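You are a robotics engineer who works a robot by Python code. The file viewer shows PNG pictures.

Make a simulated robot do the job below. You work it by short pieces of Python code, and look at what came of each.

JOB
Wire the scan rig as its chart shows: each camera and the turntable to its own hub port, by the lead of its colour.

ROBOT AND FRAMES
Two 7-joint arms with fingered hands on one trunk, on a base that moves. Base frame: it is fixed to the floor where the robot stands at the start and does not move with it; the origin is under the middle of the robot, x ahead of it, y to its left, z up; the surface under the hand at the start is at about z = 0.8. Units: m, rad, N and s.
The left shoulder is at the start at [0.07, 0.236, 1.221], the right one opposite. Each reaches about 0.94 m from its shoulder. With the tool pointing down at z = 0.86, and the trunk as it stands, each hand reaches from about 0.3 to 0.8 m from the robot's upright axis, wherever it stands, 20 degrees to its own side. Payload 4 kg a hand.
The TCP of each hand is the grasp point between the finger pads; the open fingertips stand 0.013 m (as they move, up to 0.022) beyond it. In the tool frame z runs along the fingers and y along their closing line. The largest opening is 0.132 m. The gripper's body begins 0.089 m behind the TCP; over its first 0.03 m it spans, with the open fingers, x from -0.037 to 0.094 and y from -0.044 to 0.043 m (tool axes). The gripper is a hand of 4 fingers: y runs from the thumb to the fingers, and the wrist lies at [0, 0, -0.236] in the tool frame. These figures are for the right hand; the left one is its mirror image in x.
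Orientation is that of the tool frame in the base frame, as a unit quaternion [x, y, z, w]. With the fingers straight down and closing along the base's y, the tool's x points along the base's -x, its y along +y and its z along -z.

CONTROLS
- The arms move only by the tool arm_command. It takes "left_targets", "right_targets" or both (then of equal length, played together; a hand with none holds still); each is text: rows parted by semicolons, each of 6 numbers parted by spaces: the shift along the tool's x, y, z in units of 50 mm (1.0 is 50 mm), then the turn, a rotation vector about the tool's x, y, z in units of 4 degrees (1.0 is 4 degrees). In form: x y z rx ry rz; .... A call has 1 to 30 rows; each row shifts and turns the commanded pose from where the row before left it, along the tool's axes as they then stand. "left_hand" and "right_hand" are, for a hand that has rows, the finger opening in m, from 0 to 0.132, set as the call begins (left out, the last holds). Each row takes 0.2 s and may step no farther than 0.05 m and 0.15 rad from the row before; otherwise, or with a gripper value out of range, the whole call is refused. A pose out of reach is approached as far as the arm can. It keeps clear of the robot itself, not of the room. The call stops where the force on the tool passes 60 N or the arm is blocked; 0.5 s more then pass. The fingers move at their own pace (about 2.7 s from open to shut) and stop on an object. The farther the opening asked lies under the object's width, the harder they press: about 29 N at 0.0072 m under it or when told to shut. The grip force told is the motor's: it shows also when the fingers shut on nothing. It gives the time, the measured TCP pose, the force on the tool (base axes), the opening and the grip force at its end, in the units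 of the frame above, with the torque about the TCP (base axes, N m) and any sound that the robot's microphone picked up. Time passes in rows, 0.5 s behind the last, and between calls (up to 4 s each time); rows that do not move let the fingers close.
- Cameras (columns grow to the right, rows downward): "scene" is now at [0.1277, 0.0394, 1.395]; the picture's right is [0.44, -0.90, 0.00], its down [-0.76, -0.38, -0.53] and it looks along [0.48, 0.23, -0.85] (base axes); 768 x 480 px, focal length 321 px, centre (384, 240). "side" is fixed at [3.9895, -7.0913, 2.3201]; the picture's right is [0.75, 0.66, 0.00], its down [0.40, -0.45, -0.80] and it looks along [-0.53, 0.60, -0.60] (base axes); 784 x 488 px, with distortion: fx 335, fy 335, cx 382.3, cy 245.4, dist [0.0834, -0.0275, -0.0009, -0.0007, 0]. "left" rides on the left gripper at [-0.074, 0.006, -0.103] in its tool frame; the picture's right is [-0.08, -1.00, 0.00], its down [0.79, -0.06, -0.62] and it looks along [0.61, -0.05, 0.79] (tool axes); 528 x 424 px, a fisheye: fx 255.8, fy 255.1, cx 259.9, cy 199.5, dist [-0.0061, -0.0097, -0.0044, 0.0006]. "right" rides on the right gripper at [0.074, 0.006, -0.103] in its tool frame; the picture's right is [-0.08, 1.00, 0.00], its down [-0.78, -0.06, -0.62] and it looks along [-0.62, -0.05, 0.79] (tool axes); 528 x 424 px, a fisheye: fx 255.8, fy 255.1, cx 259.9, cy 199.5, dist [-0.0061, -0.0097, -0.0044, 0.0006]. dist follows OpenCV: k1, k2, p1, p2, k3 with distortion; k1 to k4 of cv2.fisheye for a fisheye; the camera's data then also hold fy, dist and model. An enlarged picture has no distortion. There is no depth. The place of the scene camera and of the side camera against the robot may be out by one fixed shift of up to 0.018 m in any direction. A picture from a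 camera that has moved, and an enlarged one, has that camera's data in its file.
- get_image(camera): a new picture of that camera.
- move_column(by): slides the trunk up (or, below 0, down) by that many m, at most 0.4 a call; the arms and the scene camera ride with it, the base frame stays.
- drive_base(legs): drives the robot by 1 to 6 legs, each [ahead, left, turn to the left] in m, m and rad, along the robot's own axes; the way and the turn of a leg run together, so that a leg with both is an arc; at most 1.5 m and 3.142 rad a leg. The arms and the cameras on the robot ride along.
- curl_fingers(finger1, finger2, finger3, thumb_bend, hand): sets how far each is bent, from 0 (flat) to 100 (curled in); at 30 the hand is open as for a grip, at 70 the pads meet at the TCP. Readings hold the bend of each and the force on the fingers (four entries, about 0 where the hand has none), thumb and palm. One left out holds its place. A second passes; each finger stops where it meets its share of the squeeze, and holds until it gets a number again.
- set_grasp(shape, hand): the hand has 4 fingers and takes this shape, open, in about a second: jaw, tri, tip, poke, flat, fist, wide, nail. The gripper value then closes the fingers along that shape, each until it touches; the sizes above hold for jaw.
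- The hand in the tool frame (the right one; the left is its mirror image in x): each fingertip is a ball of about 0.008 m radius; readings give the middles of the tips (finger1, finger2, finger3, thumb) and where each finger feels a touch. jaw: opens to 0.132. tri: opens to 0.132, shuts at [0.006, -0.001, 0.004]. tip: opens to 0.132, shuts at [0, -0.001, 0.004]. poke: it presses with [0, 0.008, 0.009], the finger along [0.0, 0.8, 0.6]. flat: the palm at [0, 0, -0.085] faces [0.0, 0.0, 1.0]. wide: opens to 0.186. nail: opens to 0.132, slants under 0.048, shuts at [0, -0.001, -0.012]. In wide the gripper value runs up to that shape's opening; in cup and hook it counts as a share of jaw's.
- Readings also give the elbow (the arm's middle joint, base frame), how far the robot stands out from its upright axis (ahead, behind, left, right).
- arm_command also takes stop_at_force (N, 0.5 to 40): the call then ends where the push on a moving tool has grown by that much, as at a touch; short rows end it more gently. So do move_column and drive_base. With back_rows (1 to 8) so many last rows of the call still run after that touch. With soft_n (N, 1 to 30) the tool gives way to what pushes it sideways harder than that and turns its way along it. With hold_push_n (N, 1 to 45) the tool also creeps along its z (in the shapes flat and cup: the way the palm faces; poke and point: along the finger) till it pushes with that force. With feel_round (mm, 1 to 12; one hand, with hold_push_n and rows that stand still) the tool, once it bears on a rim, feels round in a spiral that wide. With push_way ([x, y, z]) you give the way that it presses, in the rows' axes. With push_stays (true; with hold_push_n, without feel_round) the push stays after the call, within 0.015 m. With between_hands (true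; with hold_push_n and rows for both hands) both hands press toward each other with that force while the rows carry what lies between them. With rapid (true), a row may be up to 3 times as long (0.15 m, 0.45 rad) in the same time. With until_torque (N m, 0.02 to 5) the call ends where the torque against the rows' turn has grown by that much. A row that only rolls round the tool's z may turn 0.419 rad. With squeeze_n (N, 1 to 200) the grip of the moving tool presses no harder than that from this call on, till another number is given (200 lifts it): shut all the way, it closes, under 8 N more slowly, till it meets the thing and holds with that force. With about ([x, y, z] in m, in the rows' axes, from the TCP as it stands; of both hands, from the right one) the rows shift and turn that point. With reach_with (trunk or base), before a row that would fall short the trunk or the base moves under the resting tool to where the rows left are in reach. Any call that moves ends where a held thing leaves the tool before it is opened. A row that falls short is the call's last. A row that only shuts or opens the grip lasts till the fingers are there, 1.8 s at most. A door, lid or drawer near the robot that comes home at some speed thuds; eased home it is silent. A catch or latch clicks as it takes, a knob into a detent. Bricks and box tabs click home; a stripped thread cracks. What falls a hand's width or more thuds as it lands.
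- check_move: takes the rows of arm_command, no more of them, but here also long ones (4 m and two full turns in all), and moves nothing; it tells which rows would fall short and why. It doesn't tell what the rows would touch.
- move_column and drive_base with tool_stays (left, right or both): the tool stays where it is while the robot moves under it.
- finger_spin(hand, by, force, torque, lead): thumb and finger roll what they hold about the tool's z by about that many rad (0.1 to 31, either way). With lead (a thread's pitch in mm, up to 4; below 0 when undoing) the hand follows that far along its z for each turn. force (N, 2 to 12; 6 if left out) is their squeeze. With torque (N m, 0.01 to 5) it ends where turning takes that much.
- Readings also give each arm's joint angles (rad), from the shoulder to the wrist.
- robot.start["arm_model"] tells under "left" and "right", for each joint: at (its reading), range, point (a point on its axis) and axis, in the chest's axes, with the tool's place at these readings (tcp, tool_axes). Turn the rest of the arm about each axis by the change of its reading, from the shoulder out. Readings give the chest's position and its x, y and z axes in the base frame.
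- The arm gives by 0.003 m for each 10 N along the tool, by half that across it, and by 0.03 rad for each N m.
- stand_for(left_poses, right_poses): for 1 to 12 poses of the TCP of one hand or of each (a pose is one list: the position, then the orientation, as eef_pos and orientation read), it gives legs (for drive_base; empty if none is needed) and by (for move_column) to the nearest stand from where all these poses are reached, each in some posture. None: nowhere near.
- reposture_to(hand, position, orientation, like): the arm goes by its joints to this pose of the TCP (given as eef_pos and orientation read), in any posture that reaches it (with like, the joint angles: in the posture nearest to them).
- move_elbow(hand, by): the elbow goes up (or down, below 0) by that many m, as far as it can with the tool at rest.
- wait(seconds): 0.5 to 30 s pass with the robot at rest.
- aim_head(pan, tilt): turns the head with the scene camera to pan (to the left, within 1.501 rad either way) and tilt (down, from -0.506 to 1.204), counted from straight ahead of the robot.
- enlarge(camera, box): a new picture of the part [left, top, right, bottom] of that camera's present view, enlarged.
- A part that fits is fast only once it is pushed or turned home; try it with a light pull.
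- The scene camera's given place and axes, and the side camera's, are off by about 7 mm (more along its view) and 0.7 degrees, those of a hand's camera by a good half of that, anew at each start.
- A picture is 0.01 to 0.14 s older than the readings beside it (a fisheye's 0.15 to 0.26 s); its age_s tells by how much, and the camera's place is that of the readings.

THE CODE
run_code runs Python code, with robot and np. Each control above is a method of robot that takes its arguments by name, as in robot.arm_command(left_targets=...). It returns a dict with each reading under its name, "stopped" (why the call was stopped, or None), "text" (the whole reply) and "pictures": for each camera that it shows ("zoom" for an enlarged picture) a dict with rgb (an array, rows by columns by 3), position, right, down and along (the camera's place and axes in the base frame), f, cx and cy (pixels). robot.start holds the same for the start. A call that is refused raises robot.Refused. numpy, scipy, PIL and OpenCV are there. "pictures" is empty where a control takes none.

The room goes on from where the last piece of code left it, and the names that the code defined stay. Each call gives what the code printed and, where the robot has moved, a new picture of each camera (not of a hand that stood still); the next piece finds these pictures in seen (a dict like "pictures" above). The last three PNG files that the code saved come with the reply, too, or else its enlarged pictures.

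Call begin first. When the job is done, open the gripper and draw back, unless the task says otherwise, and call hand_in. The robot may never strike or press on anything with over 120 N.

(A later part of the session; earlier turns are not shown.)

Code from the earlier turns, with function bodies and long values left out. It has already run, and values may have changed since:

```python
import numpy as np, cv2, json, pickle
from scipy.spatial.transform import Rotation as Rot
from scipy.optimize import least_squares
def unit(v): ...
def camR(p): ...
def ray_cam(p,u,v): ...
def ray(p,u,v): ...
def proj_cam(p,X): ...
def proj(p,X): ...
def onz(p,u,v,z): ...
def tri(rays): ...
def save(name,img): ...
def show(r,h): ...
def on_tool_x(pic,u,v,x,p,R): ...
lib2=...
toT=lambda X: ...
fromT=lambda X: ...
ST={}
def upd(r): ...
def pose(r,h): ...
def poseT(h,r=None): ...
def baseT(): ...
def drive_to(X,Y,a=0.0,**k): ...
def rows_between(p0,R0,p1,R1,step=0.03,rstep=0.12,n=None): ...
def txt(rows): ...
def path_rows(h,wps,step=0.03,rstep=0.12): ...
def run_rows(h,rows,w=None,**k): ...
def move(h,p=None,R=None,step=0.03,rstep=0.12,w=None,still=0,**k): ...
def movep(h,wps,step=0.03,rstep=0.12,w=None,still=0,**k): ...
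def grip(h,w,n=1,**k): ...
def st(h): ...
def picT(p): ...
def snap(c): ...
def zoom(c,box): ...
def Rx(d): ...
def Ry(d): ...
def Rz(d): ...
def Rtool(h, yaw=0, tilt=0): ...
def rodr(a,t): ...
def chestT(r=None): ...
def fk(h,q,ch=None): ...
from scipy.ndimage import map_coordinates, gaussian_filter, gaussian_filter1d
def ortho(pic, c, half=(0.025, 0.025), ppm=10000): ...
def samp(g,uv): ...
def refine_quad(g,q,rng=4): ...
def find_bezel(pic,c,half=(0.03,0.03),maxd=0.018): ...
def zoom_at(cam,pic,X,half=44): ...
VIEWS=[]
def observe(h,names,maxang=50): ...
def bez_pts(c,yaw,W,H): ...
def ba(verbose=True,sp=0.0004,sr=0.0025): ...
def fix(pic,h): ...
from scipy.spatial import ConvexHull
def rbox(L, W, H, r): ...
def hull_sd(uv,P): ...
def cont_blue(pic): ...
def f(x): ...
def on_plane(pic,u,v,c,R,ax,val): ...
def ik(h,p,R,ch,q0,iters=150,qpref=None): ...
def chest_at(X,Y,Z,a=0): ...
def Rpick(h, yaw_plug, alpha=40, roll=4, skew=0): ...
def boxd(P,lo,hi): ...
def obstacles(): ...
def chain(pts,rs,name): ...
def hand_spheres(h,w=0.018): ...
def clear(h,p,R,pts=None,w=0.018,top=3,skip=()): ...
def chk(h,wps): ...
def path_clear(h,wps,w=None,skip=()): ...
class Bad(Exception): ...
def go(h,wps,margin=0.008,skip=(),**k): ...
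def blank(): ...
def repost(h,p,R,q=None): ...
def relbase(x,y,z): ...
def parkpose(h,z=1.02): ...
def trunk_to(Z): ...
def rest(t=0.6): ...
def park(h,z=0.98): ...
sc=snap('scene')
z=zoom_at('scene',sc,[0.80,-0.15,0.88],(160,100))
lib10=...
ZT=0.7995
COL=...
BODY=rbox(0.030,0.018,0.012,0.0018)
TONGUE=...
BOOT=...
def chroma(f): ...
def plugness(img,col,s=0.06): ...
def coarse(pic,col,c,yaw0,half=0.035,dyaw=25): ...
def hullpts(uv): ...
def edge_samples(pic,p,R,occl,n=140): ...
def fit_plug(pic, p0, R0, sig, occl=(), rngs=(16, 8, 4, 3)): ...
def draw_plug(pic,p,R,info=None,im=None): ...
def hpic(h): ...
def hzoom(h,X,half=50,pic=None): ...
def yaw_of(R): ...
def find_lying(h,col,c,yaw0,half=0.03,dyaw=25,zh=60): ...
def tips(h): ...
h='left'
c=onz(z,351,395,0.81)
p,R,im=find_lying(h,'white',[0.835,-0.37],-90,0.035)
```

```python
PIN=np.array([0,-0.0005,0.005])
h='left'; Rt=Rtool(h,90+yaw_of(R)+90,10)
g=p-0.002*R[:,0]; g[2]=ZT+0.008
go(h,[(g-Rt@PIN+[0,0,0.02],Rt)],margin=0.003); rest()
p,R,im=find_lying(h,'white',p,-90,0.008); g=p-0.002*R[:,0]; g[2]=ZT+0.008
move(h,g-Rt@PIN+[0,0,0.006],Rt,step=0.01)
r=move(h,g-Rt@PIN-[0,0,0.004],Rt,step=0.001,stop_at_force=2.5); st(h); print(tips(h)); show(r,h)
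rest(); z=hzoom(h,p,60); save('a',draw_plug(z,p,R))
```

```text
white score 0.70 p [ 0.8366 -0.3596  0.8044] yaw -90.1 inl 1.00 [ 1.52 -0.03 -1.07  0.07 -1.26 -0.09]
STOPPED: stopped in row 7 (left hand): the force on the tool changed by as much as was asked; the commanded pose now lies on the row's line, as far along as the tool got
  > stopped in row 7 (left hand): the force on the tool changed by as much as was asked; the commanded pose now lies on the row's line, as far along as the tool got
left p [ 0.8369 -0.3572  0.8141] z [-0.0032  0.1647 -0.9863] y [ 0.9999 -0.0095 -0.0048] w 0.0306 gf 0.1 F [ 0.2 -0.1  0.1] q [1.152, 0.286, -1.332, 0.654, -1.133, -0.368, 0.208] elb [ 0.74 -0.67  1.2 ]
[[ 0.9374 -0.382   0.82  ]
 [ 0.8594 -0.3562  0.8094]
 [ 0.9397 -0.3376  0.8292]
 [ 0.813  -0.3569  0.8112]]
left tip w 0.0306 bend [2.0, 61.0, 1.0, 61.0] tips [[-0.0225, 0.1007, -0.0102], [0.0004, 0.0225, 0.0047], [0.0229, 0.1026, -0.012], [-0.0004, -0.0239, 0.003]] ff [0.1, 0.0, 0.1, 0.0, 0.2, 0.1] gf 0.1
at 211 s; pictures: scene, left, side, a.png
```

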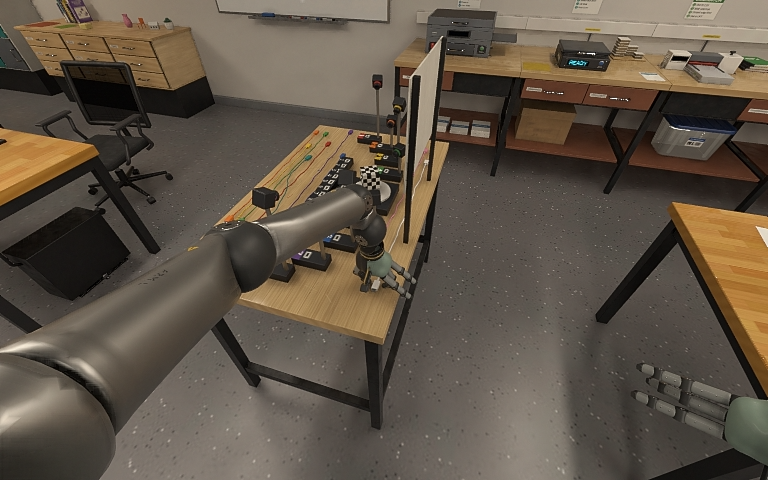

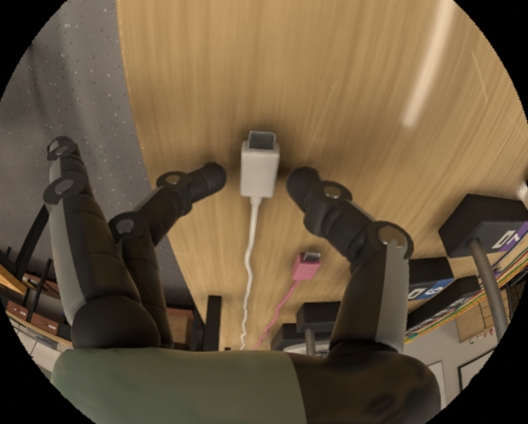

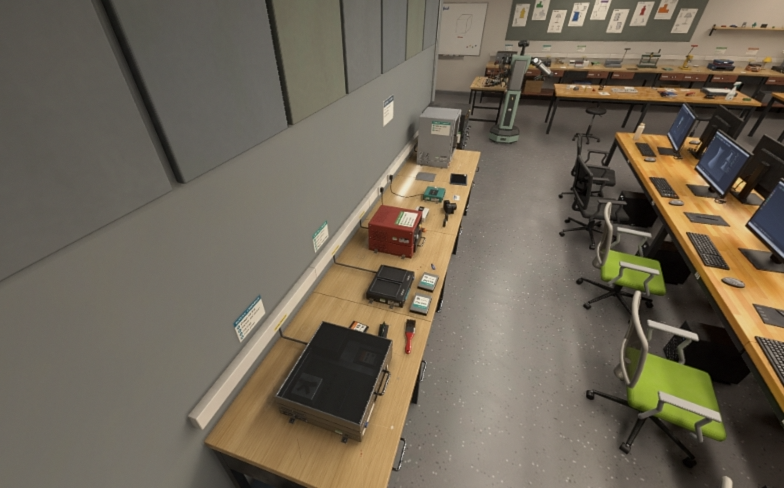

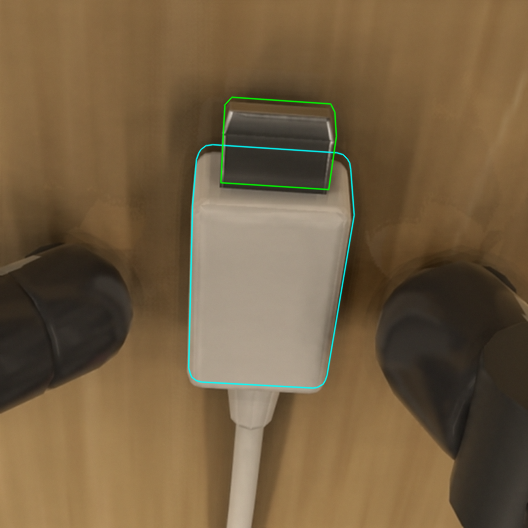

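```python
lib2=lib2.replace("    if r.get('stopped'): print('STOPPED:',r['stopped'])\n","").replace("print('  >',l)","print('  >',l[:330] if not l.startswith('stopped in row') else l.split(';')[0])")
open('lib2.py','w').write(lib2); _st=ST; exec(lib2); ST=_st
def shift(h,d,n=1,still=0,**k):
    p,R=poseT(h); return run_rows(h,[np.r_[R.T@np.array(d,float)/n/0.05,0,0,0]]*n+[np.zeros(6)]*still,**k)
def F(h): 
    r=ST['r']; return toT(r.get(h+'_mean force',r[h+'_wrist_force']))
for i in range(4):
    r=shift(h,[0,0,-0.0007],1,4); print(poseT(h)[0],F(h).round(1),tips(h)[[1,3],2],r[h+'_finger forces'])
    if F(h)[2]>1.5: break
shift(h,[0,0,0.0008],1,2)
r=grip(h,0.0,6,squeeze_n=20); st(h); show(r,h); rest()
z=hzoom(h,p,50); p2,R2,info=fit_plug(z,p,R,[0.003,0.003,0.003,0.02,0.02,0.1],[(t,0.0095) for t in tips(h)[[1,3]]]); print(p2,info['d']); save('a',draw_plug(z,p2,R2,info))
```

```text
[ 0.8372 -0.3569  0.8139] [ 0.  -0.4  2.1] [0.8093 0.8106] [0.0, 0.0, 0.1, 0.1, 2.4, 0.0]
left p [ 0.836  -0.3575  0.8146] z [ 0.0005  0.1769 -0.9842] y [ 1.     -0.0065 -0.0007] w 0.0161 gf 20.5 F [0.  0.2 0.3] q [1.143, 0.307, -1.328, 0.691, -1.126, -0.375, 0.218] elb [ 0.74 -0.67  1.2 ]
left tip w 0.0161 bend [24.0, 67.0, 19.0, 66.0] tips [[-0.0231, 0.0801, 0.0027], [0.0003, 0.0152, 0.0039], [0.0228, 0.0837, 0.0018], [-0.0003, -0.0151, 0.0017]] ff [0.1, 17.7, 0.0, 0.1, 17.8, 0.0] gf 20.5
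[ 0.8376 -0.3595  0.8061] [-0.05  0.97  1.63 -1.76  0.33 -0.26]
at 217 s; pictures: scene, left, side, a.png
```

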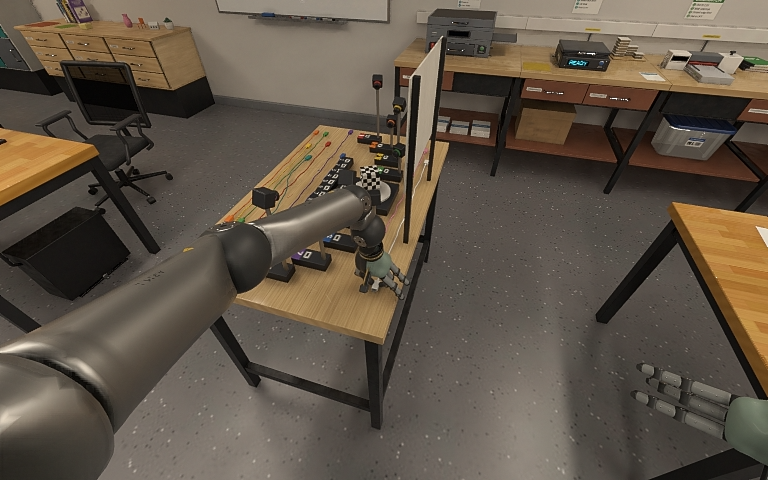

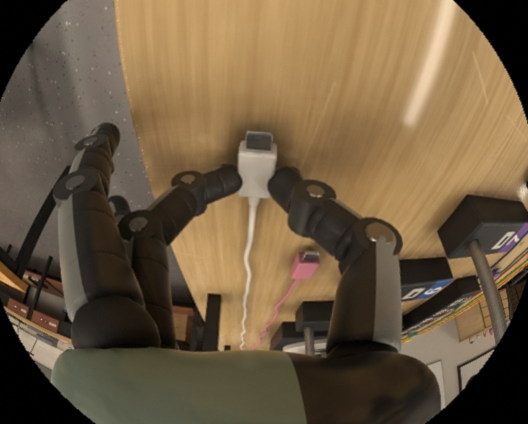

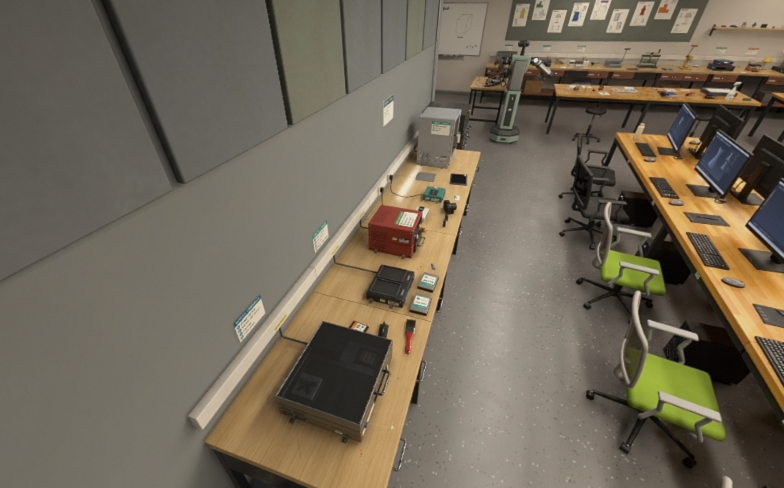

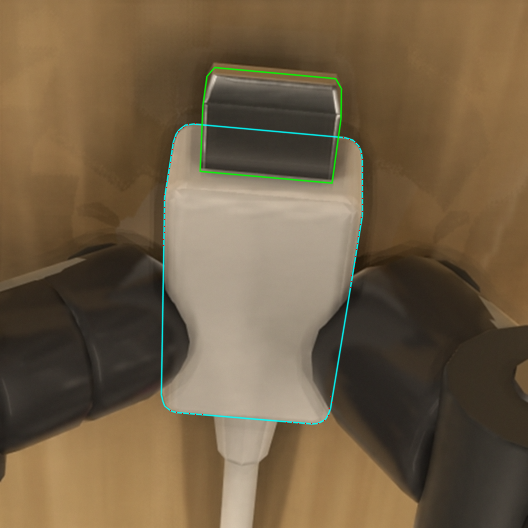

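```python
r=rest(2); show(r,h)
r=upd(robot.curl_fingers(finger1=0,finger3=0,hand=h)); show(r,h)
r=rest(2); show(r,h); st(h)
print([l for l in r['text'].split('\n') if 'touch' in l])
blank()
```

```text
left tip w 0.0161 bend [25.0, 67.0, 19.0, 66.0] tips [[-0.023, 0.0797, 0.0043], [0.0003, 0.0152, 0.0039], [0.0228, 0.0832, 0.0013], [-0.0003, -0.0151, 0.0017]] ff [0.1, 17.6, 0.1, 0.0, 17.8, 0.1] gf 20.0
left fingers w 0.106 bend [1.0, 67.0, 13.0, 66.0] tips [[-0.0231, 0.1031, -0.012], [-0.0004, 0.0139, 0.0045], [0.0225, 0.0897, -0.0014], [-0.0002, -0.015, 0.0032]] ff [0.0, 17.6, 0.2, 0.0, 17.6, 0.0] gf 17.3
left fingers w 0.1069 bend [0.0, 67.0, 12.0, 66.0] tips [[-0.0234, 0.1047, -0.0136], [-0.0004, 0.0139, 0.0045], [0.0229, 0.091, -0.0028], [-0.0002, -0.015, 0.0032]] ff [0.0, 17.6, 0.0, 0.0, 17.6, 0.0] gf 17.6
left p [ 0.8359 -0.3574  0.8147] z [ 0.0005  0.1769 -0.9842] y [ 1.     -0.0065 -0.0007] w 0.1069 gf 17.6 F [0.2 0.  0. ] q [1.143, 0.307, -1.328, 0.691, -1.126, -0.375, 0.218] elb [ 0.74 -0.67  1.2 ]
['left_touch: [-, [0.0001, 0.0102, 0.0042], -, [-0.0001, -0.0079, 0.003]]']
at 222 s; pictures: scene, left, side, a.png
```

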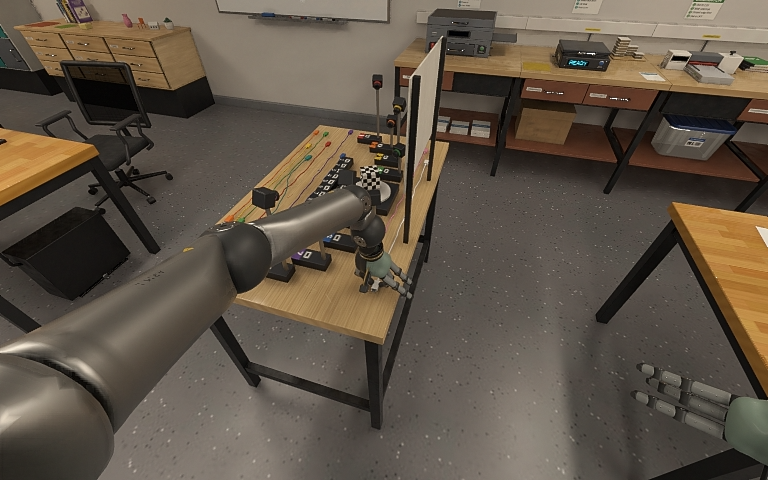

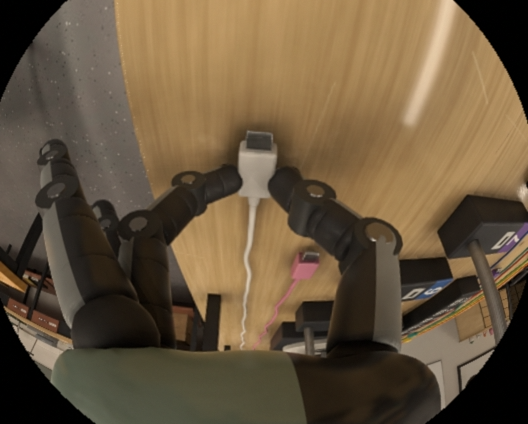

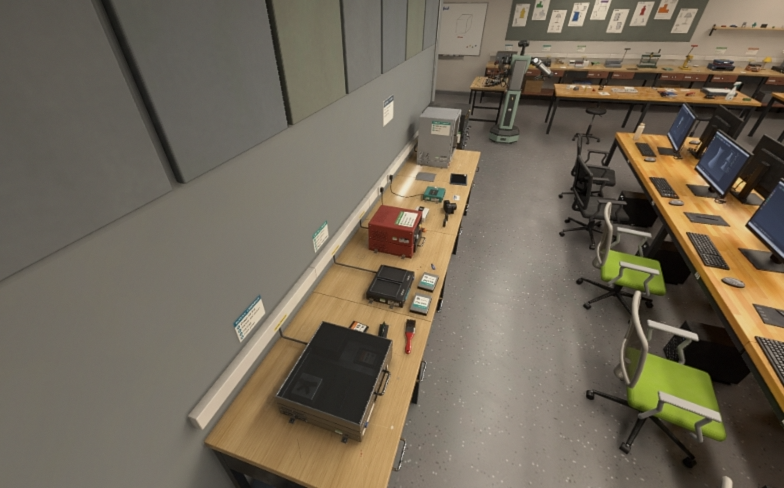

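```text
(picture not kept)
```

```python
r=upd(robot.curl_fingers(finger3=0,hand=h)); r=rest(1); show(r,h)
pt,Rt_=poseT(h)
z0=hzoom(h,p,50); p2,R2,info=fit_plug(z0,p,R,[0.003,0.003,0.003,0.03,0.03,0.1],[(t,0.0105) for t in tips(h)[[1,3]]])
print('in tool',(p2-pt)@Rt_,Rot.from_matrix(Rt_.T@R2).as_euler('xyz',degrees=True))
G=((p2-pt)@Rt_,Rt_.T@R2)
r=shift(h,[0,0,0.06],6,3); st(h); show(r,h)
pt,Rt_=poseT(h); z=hzoom(h,pt+Rt_@G[0],50); p3,R3,info=fit_plug(z,pt+Rt_@G[0],Rt_@G[1],[0.003,0.003,0.003,0.05,0.2,0.1],[(t,0.0105) for t in tips(h)[[1,3]]]); print(info['d'],info['inl'])
save('a',np.hstack([z0['rgb'],draw_plug(z,p3,R3,info)]))
```

```text
left fingers w 0.1073 bend [0.0, 67.0, 7.0, 66.0] tips [[-0.024, 0.1043, -0.0138], [-0.0004, 0.0139, 0.0045], [0.0236, 0.0953, -0.006], [-0.0002, -0.015, 0.0032]] ff [0.1, 17.6, 0.1, 0.0, 17.7, 0.0] gf 17.1
in tool [-0.0036  0.0016  0.0083] [178.5811  11.0157 179.9995]
left p [ 0.8354 -0.3566  0.8764] z [ 0.0005  0.1769 -0.9842] y [ 1.     -0.0065 -0.0007] w 0.1073 gf 17.6 F [ 0.1 -0.2  0.1] q [1.206, 0.372, -1.276, 0.846, -1.272, -0.415, 0.325] elb [ 0.71 -0.67  1.22]
left fingers w 0.1073 bend [0.0, 67.0, 7.0, 66.0] tips [[-0.024, 0.1043, -0.0138], [-0.0004, 0.0139, 0.0045], [0.0236, 0.0953, -0.006], [-0.0002, -0.015, 0.0032]] ff [0.0, 17.6, 0.1, 0.0, 17.6, 0.0] gf 17.6
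[-0.94  0.67 -0.78 -0.29 -0.09 -0.03] 1.0
at 225 s; pictures: scene, left, side, a.png
```

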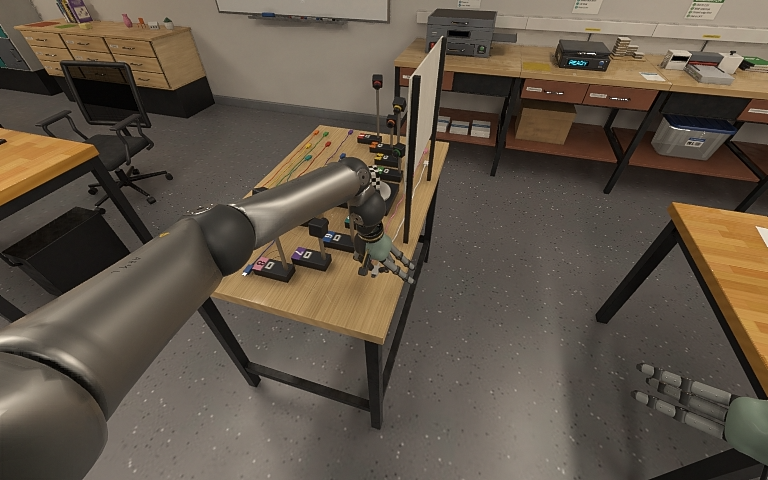

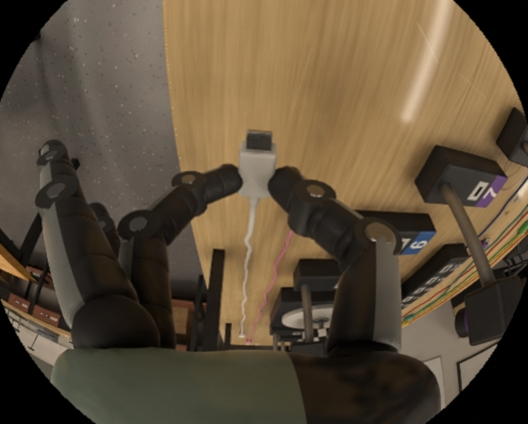

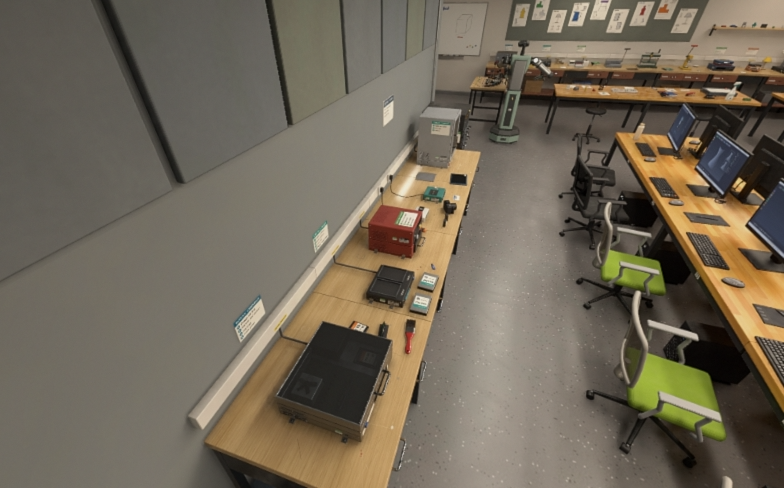

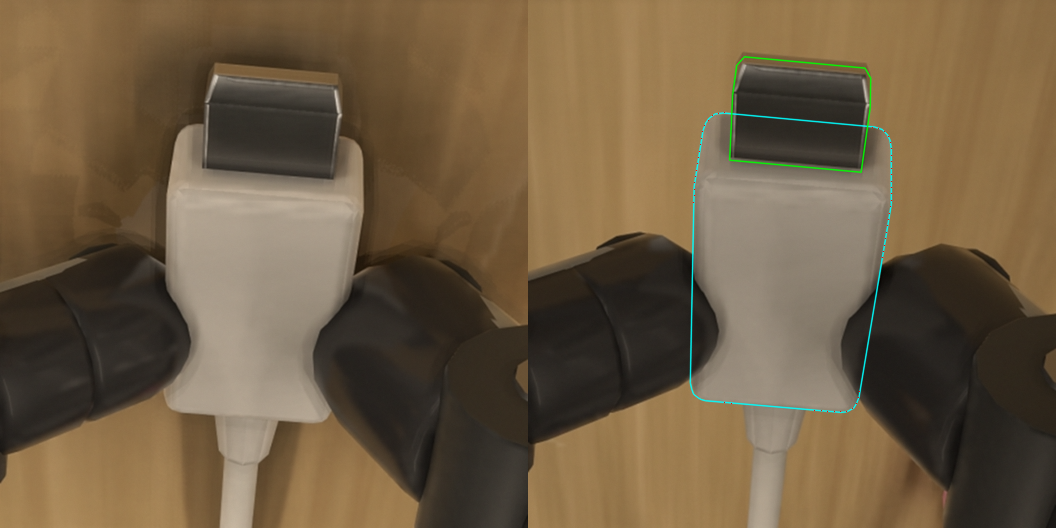

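```python
for hh in ['left','right']:
    D=[(v['tool'][1].T@(v['pos']-v['tool'][0]),Rot.from_matrix(v['tool'][1].T@v['R'])) for v in VIEWS if v['h']==hh]
    m=np.mean([d[0] for d in D],0); Rm=Rot.concatenate([d[1] for d in D]).mean()
    print(hh,m,np.std([d[0] for d in D],0),Rm.as_matrix().T.round(4).tolist(),np.degrees(np.std([(Rm.inv()*d[1]).as_rotvec() for d in D],0)))
r=go(h,[([0.828,-0.44,1.0],Rtool(h,90,20)),([0.82,-0.46,1.15],Rtool(h,90,35))],step=0.02); st(h)
```

```text
left [-0.0735  0.0056 -0.1026] [0.0008 0.0008 0.0011] [[-0.0776, -0.997, -0.0001], [0.7848, -0.061, -0.6168], [0.6149, -0.048, 0.7871]] [0.0549 0.0756 0.0383]
right [ 0.0735  0.0065 -0.1035] [0.001  0.0006 0.0009] [[-0.0783, 0.9969, 0.0005], [-0.7849, -0.0613, -0.6165], [-0.6146, -0.0486, 0.7873]] [0.0931 0.095  0.0804]
left p [ 0.8198 -0.4601  1.1506] z [-0.0023  0.5667 -0.8239] y [ 1.      0.0005 -0.0024] w 0.1073 gf 17.2 F [0.1 0.1 0.1] q [2.016, 0.871, -1.848, 2.1, -1.272, -0.29, 1.199] elb [ 0.56 -0.76  1.43]
at 229 s; pictures: scene, left, side
```

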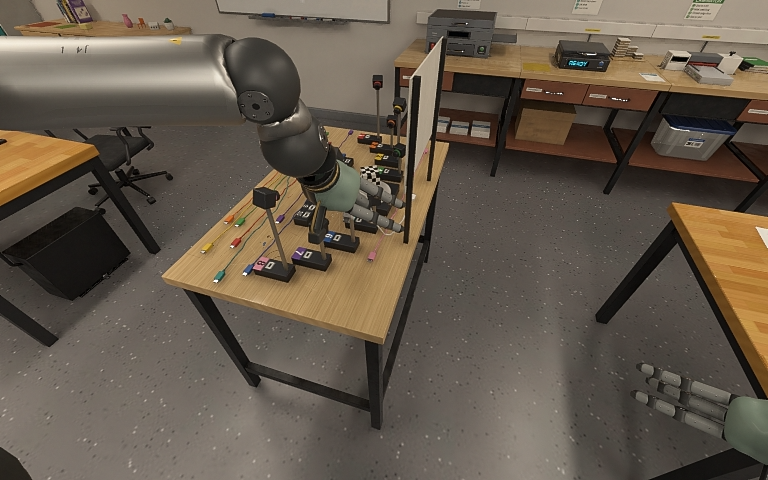

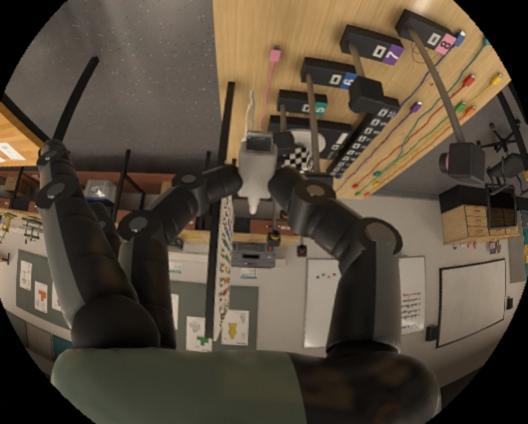

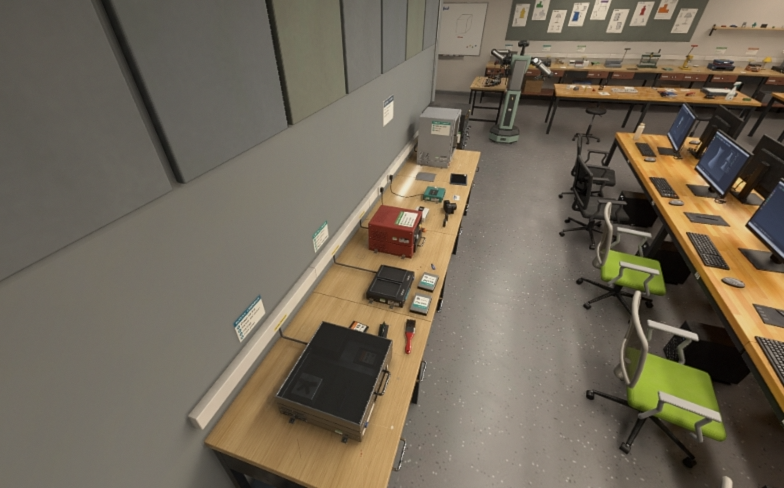

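```python
drive_to(1.05,-1.17,np.pi/2,tool_stays='left'); st(h)
trunk_to(1.45); st(h)
r=go(h,[([0.82,-0.46,1.45],Rtool(h,90,50)),([0.82,-0.46,1.63],Rtool(h,90,62))],step=0.015); st(h)
upd(robot.aim_head(pan=0.3,tilt=0.45)); rest(2)
```

```text
left p [ 0.8191 -0.4586  1.1501] z [-0.003   0.5714 -0.8207] y [1.     0.006  0.0005] w 0.1073 gf 17.6 F [ 0.3  0.1 -0.3] q [1.922, 0.712, -1.855, 1.646, -1.133, -0.23, 0.918] elb [ 0.61 -0.83  1.43]
left p [ 0.82   -0.4601  1.2618] z [-0.003   0.5714 -0.8207] y [1.     0.006  0.0005] w 0.1073 gf 17.7 F [ 0.2  0.8 -0.8] q [1.922, 0.714, -1.855, 1.649, -1.133, -0.232, 0.922] elb [ 0.61 -0.83  1.54]
left p [ 0.8191 -0.4601  1.6312] z [ 0.0026  0.8835 -0.4685] y [ 1.     -0.002   0.0017] w 0.1073 gf 17.5 F [ 0.  -0.7 -0.3] q [2.372, 0.689, -1.655, 1.531, -1.293, -0.208, 0.824] elb [ 0.62 -0.9   1.66]
at 244 s; pictures: scene, right, left, side
```

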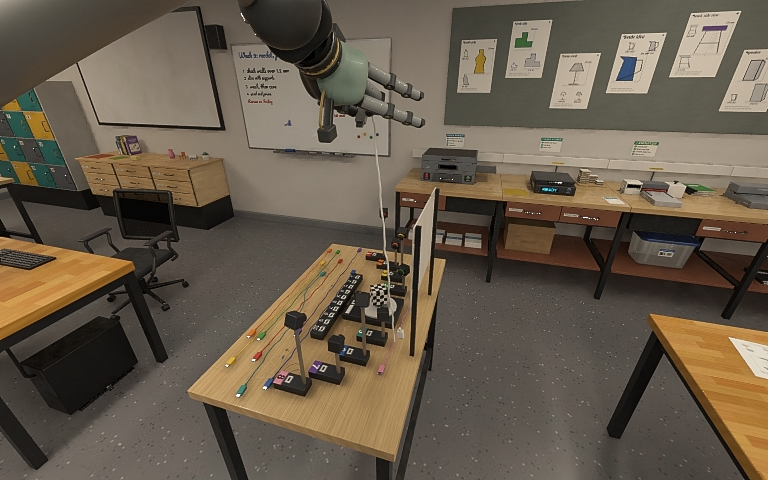

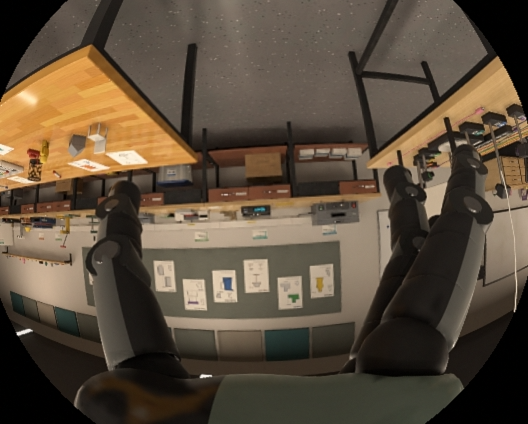

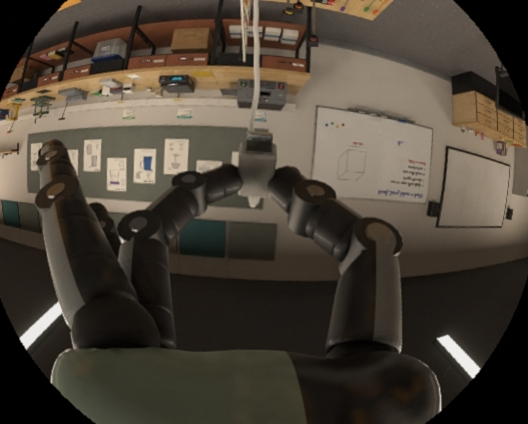

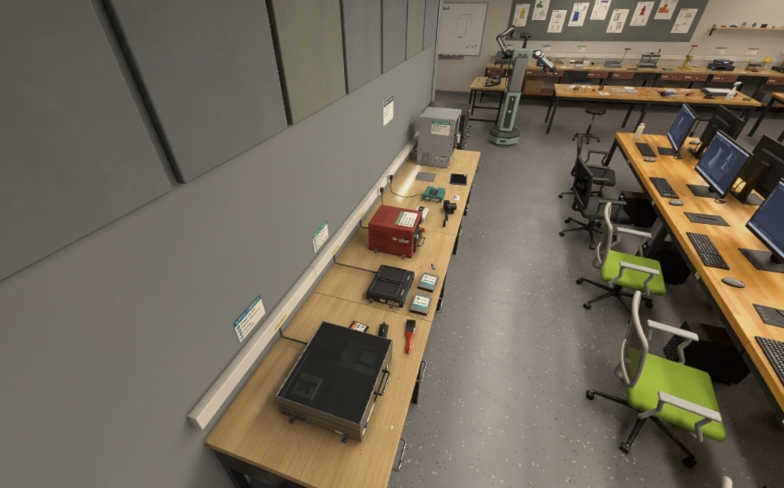

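```python
sc=snap('scene'); z=zoom('scene',[330,290,458,370]); 
rc=hpic('right'); z2=fix(zoom('right',[455,80,528,330]),'right')
save('a',z['rgb']); save('b',z2['rgb'])
```

```text
at 248 s; pictures: a.png, b.png
```

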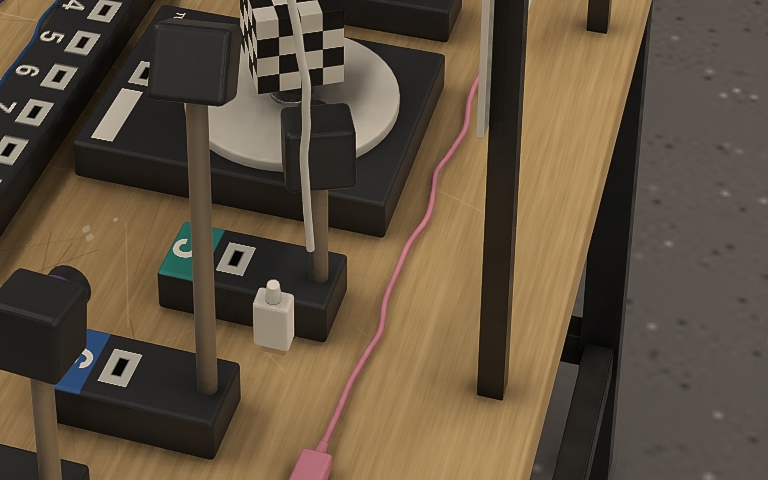

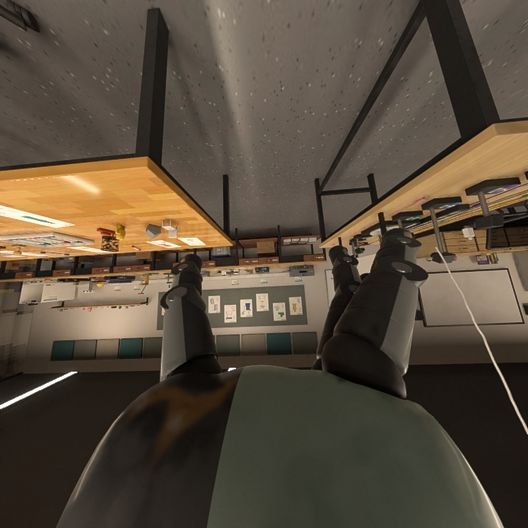

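```python
ims=[]
for t in [6,0.5,0.5]:
    rest(t); ims.append(zoom('scene',[330,290,458,370])['rgb'][130:430,170:520])
save('a',np.hstack(ims))
```

```text
at 259 s; pictures: scene, side, a.png
```

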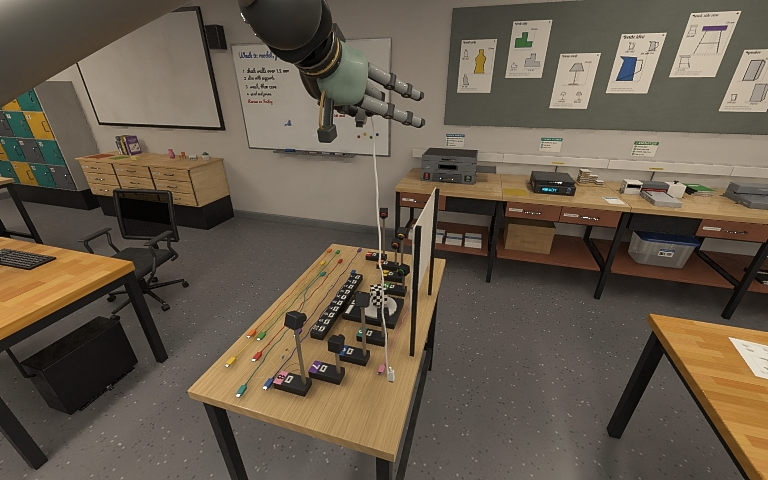

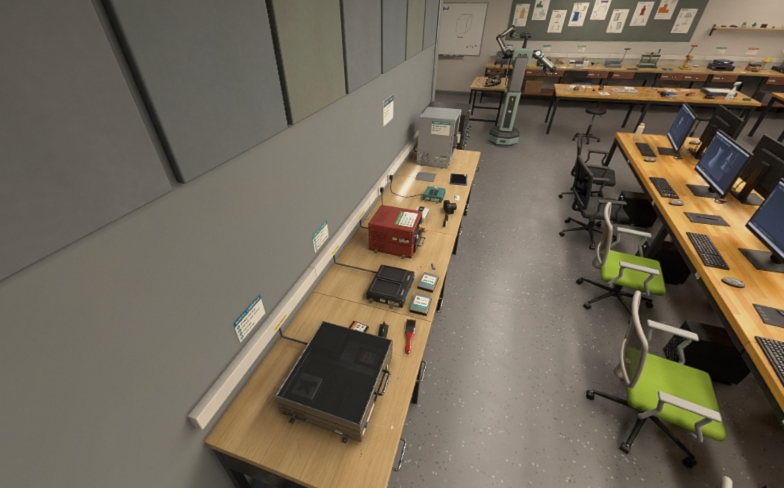

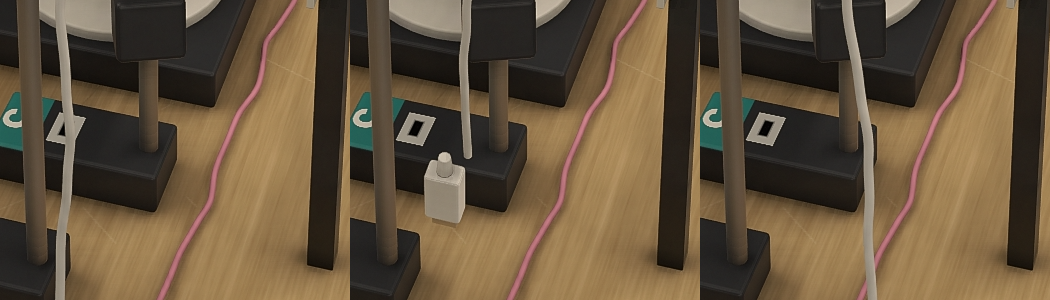

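```python
drive_to(1.05,-1.55,np.pi/2)
go(h,[(relbase(0.60,0.23,1.63),Rtool(h,np.degrees(baseT()[2]),66))],step=0.012); st(h)
drive_to(1.05,-1.55,0)
drive_to(-0.32,-1.45,0)
drive_to(-0.32,-0.4,0); print(baseT()); st(h)
upd(robot.aim_head(pan=0.3,tilt=0.6))
```

```text
left p [ 0.8212 -0.9581  1.627 ] z [-0.0026  0.9111 -0.4121] y [ 1.      0.001  -0.0041] w 0.1073 gf 17.5 F [-1.1 -1.1 -0.7] q [2.649, 0.829, -1.792, 1.972, -1.339, -0.15, 1.126] elb [ 0.58 -1.36  1.67]
[-0.3198 -0.3976 -0.0047]
left p [ 0.2828 -0.1684  1.6275] z [ 0.9124 -0.005  -0.4093] y [-0.0049 -1.      0.0014] w 0.1073 gf 18.0 F [ 0.2  1.1 -0.6] q [2.648, 0.834, -1.789, 1.977, -1.337, -0.154, 1.129] elb [-0.12  0.07  1.67]
at 286 s; pictures: scene, right, left, side
```

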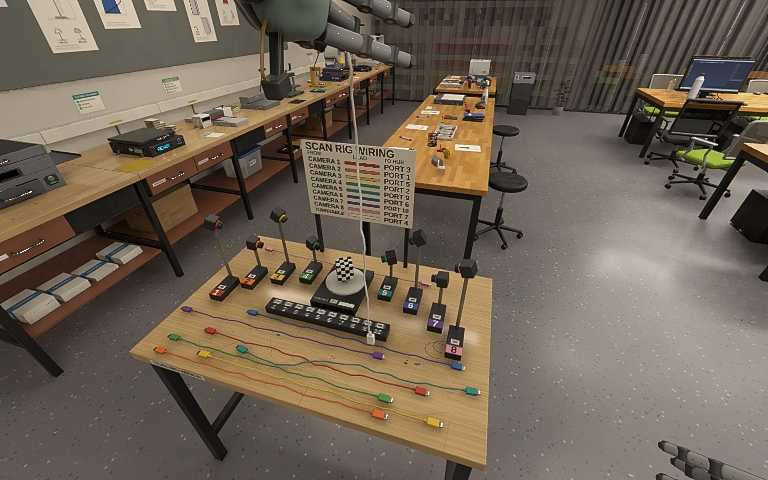

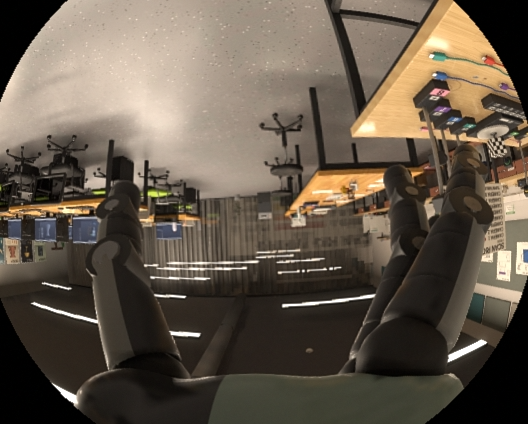

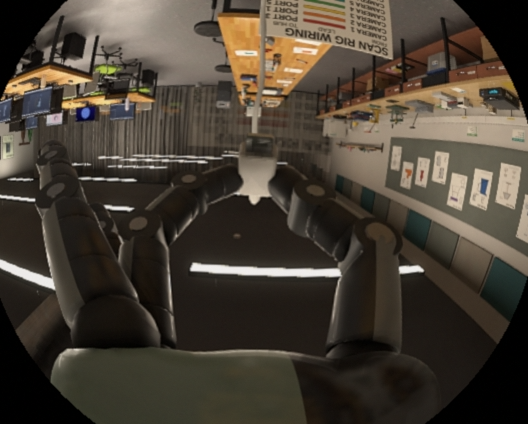

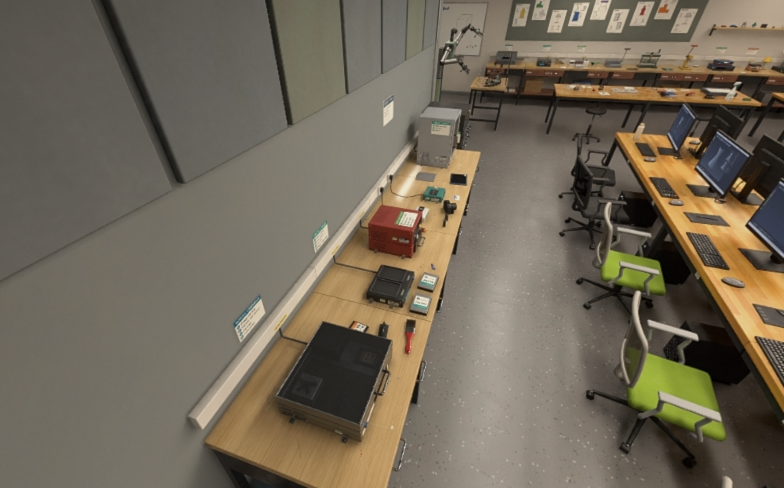

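```python
drive_to(-0.27,0.10,0)
go(h,[([0.345,0.45,1.63],Rtool(h,15,66))],step=0.01); st(h)
upd(robot.aim_head(pan=0.5,tilt=0.8)); rest(20)
ims=[]
sc=snap('scene'); c=proj(sc,[0.36,0.44,0.86])[0]
for t in range(4):
    rest(0.5); ims.append(zoom('scene',[c[0]-64,c[1]-56,c[0]+64,c[1]+56])['rgb'])
print(ims[0].shape)
save('a',np.hstack([cv2.resize(i,None,fx=0.45,fy=0.45,interpolation=cv2.INTER_AREA) for i in ims]))
```

```text
left p [0.3439 0.45   1.6316] z [ 0.8828  0.2335 -0.4076] y [ 0.2555 -0.9668 -0.0004] w 0.1073 gf 17.6 F [-0.7 -0.1  0.4] q [2.714, 0.885, -1.941, 1.878, -1.414, -0.234, 1.114] elb [-0.09  0.59  1.67]
(480, 768, 3)
at 319 s; pictures: scene, right, left, side, a.png
```

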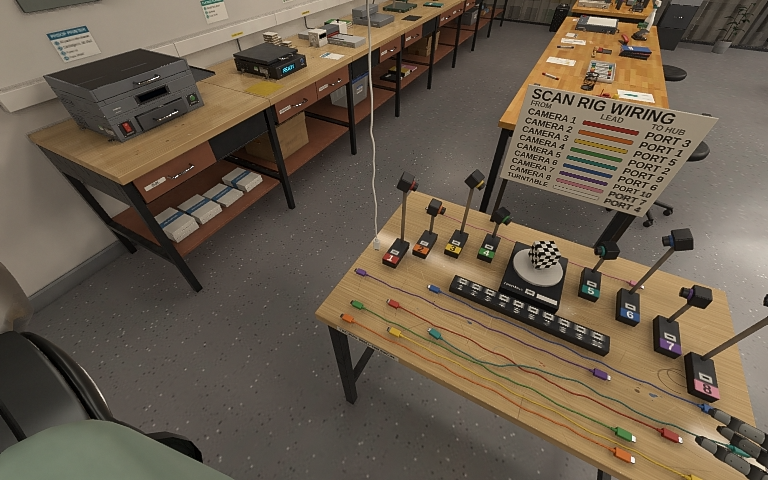

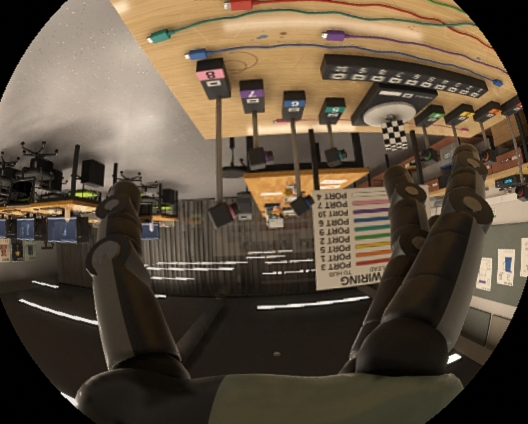

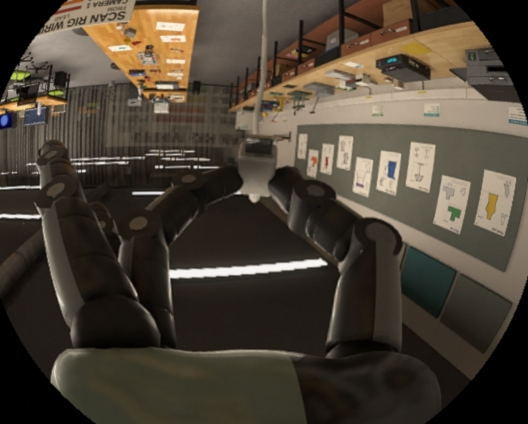

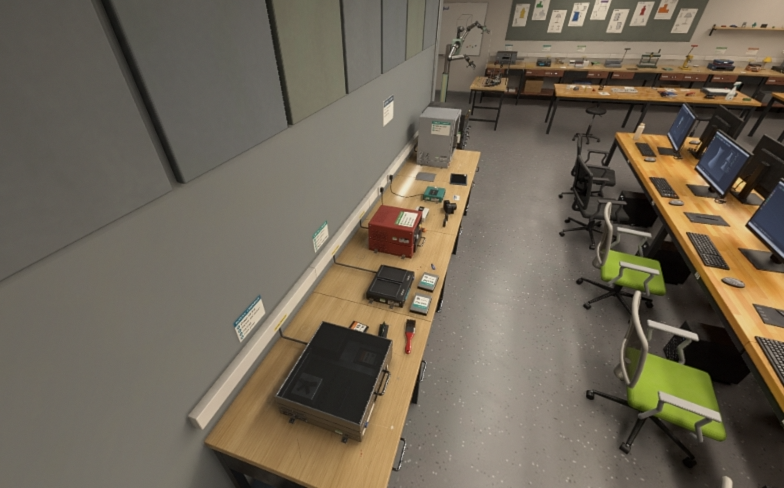

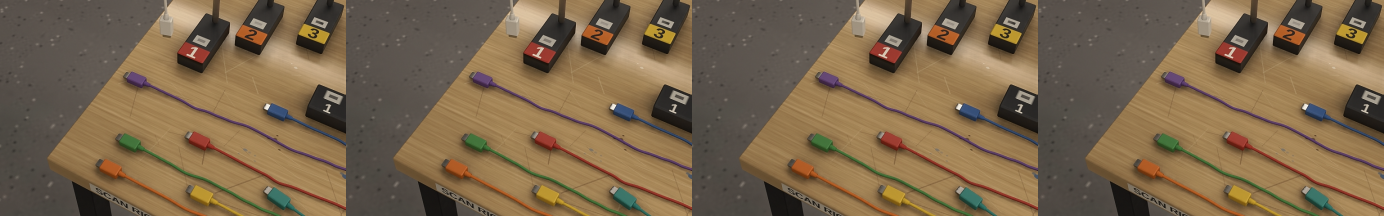

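```python
sc=snap('scene'); pt,Rt_=poseT(h); boot=pt+Rt_@G[0]+(Rt_@G[1])@[-0.03,0,0]; print(boot)
print(tri([ray(sc,377,244),(boot,np.array([0,0,1.]))]))
go(h,[([0.37,0.47,1.58],Rtool(h,15,64))],step=0.004); rest(8); st(h)
sc=snap('scene'); c=proj(sc,[0.385,0.46,0.84])[0]; z=zoom('scene',[c[0]-64,c[1]-40,c[0]+64,c[1]+40])
im=z['rgb'].copy(); pt,Rt_=poseT(h); boot=pt+Rt_@G[0]+(Rt_@G[1])@[-0.03,0,0]
for zz in np.arange(0.8,0.92,0.02):
    u,v=proj(z,[boot[0],boot[1],zz])[0]; cv2.circle(im,(int(u),int(v)),2,(0,255,255),-1)
save('a',im)
```

```text
[0.3671 0.4541 1.6495]
(array([0.368 , 0.4525, 1.031 ]), [0.0018532776296969183, 0.0018532776296968213])
left p [0.3714 0.469  1.5786] z [ 0.8694  0.2286 -0.438 ] y [ 0.256  -0.9667  0.0034] w 0.1073 gf 17.7 F [ 0.  -0.  -0.3] q [2.635, 0.937, -2.002, 1.887, -1.323, -0.297, 1.079] elb [-0.08  0.6   1.64]
at 330 s; pictures: scene, left, side, a.png
```

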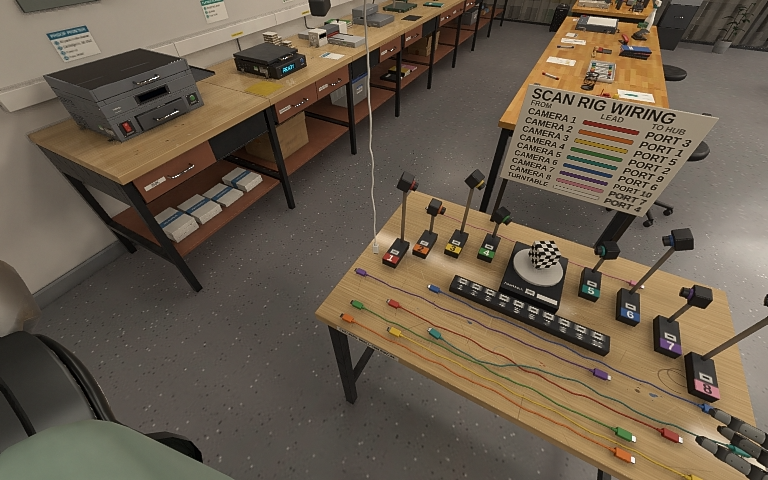

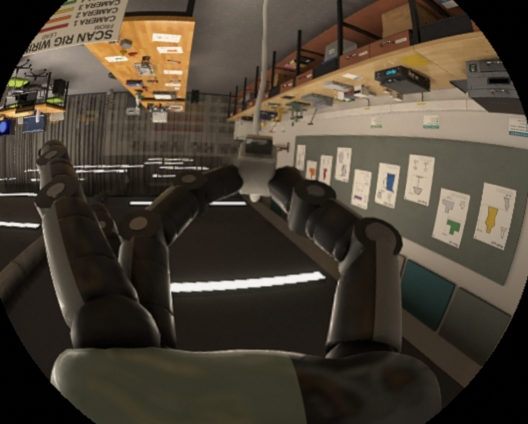

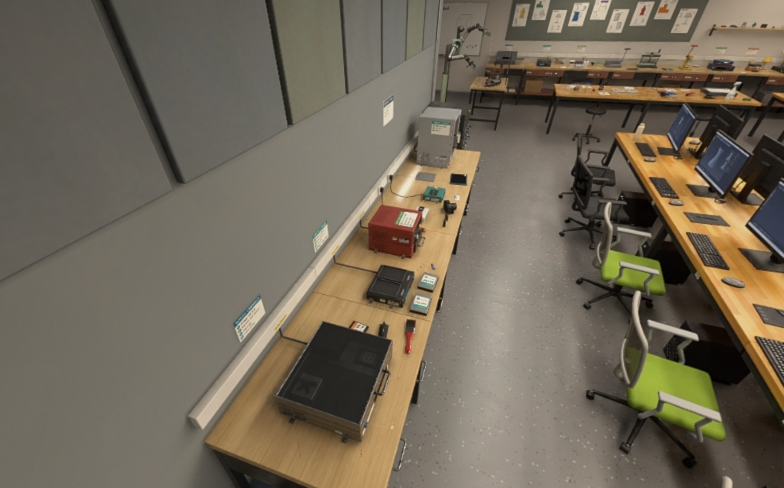

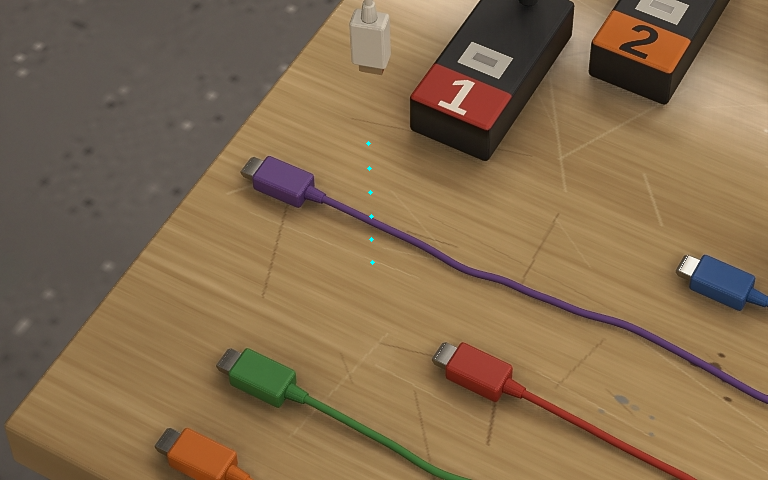

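```python
q0=np.array(ST['r']['left_joint angles'])
for bx,by,a in [(-0.27,0.1,0),(-0.15,-0.05,0),(-0.15,-0.05,20),(-0.15,-0.05,40),(-0.2,-0.1,30)]:
    out=[]
    for p,yaw,tilt in [([0.385,0.45,1.46],90,60),([0.385,0.45,1.46],90,40),([0.385,0.2,1.17],90,30),([0.385,0.0,0.97],90,20)]:
        q,e,m,pts=ik(h,np.array(p),Rtool(h,yaw,tilt),chest_at(bx,by,1.45,a),q0); out.append('%.2f%s'%(m,'!' if e>0.002 else ''))
    print(bx,by,a,out)
```

```text
-0.27 0.1 0 ['1.00!', '1.00!', '1.00!', '1.00!']
-0.15 -0.05 0 ['1.00!', '1.00!', '0.94', '1.00!']
-0.15 -0.05 20 ['1.00!', '1.00!', '1.00!', '1.00!']
-0.15 -0.05 40 ['1.00!', '1.00!', '1.00!', '1.00!']
-0.2 -0.1 30 ['1.00!', '1.00!', '1.00!', '1.00!']
at 330 s; pictures: none, as the robot has not moved
```

```python
drive_to(-0.25,-0.42,0); st(h)
print(chk(h,[([0.42,-0.26,1.50],Rtool(h,-90,55))])['text'].split('\n')[0])
q0=np.array(ST['r']['left_joint angles'])
for p,yaw,tilt in [([0.42,-0.26,1.50],-90,55),([0.42,-0.26,1.50],-90,40),([0.42,-0.26,1.50],-70,60)]:
    q,e,m,pts=ik(h,np.array(p),Rtool(h,yaw,tilt),chestT(),q0); print(q.round(2),round(e,4),round(m,2))
```

```text
left p [ 0.3925 -0.0562  1.5782] z [ 0.8708  0.2258 -0.4368] y [ 0.2531 -0.9674  0.0046] w 0.1073 gf 18.0 F [-0.4  0.4 -0.5] q [2.637, 0.937, -2.0, 1.887, -1.325, -0.297, 1.079] elb [-0.06  0.08  1.64]
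every row is in reach
[ 2.18  0.56 -2.11  0.94 -0.77  1.38 -0.49] 0.0 0.82
[ 2.31  0.37 -2.4   0.88 -0.74  1.46 -0.47] 0.0 0.94
[ 2.01  0.87 -1.61  1.36 -0.88  0.77 -0.22] 0.0 0.63
at 335 s; pictures: scene, right, left, side
```

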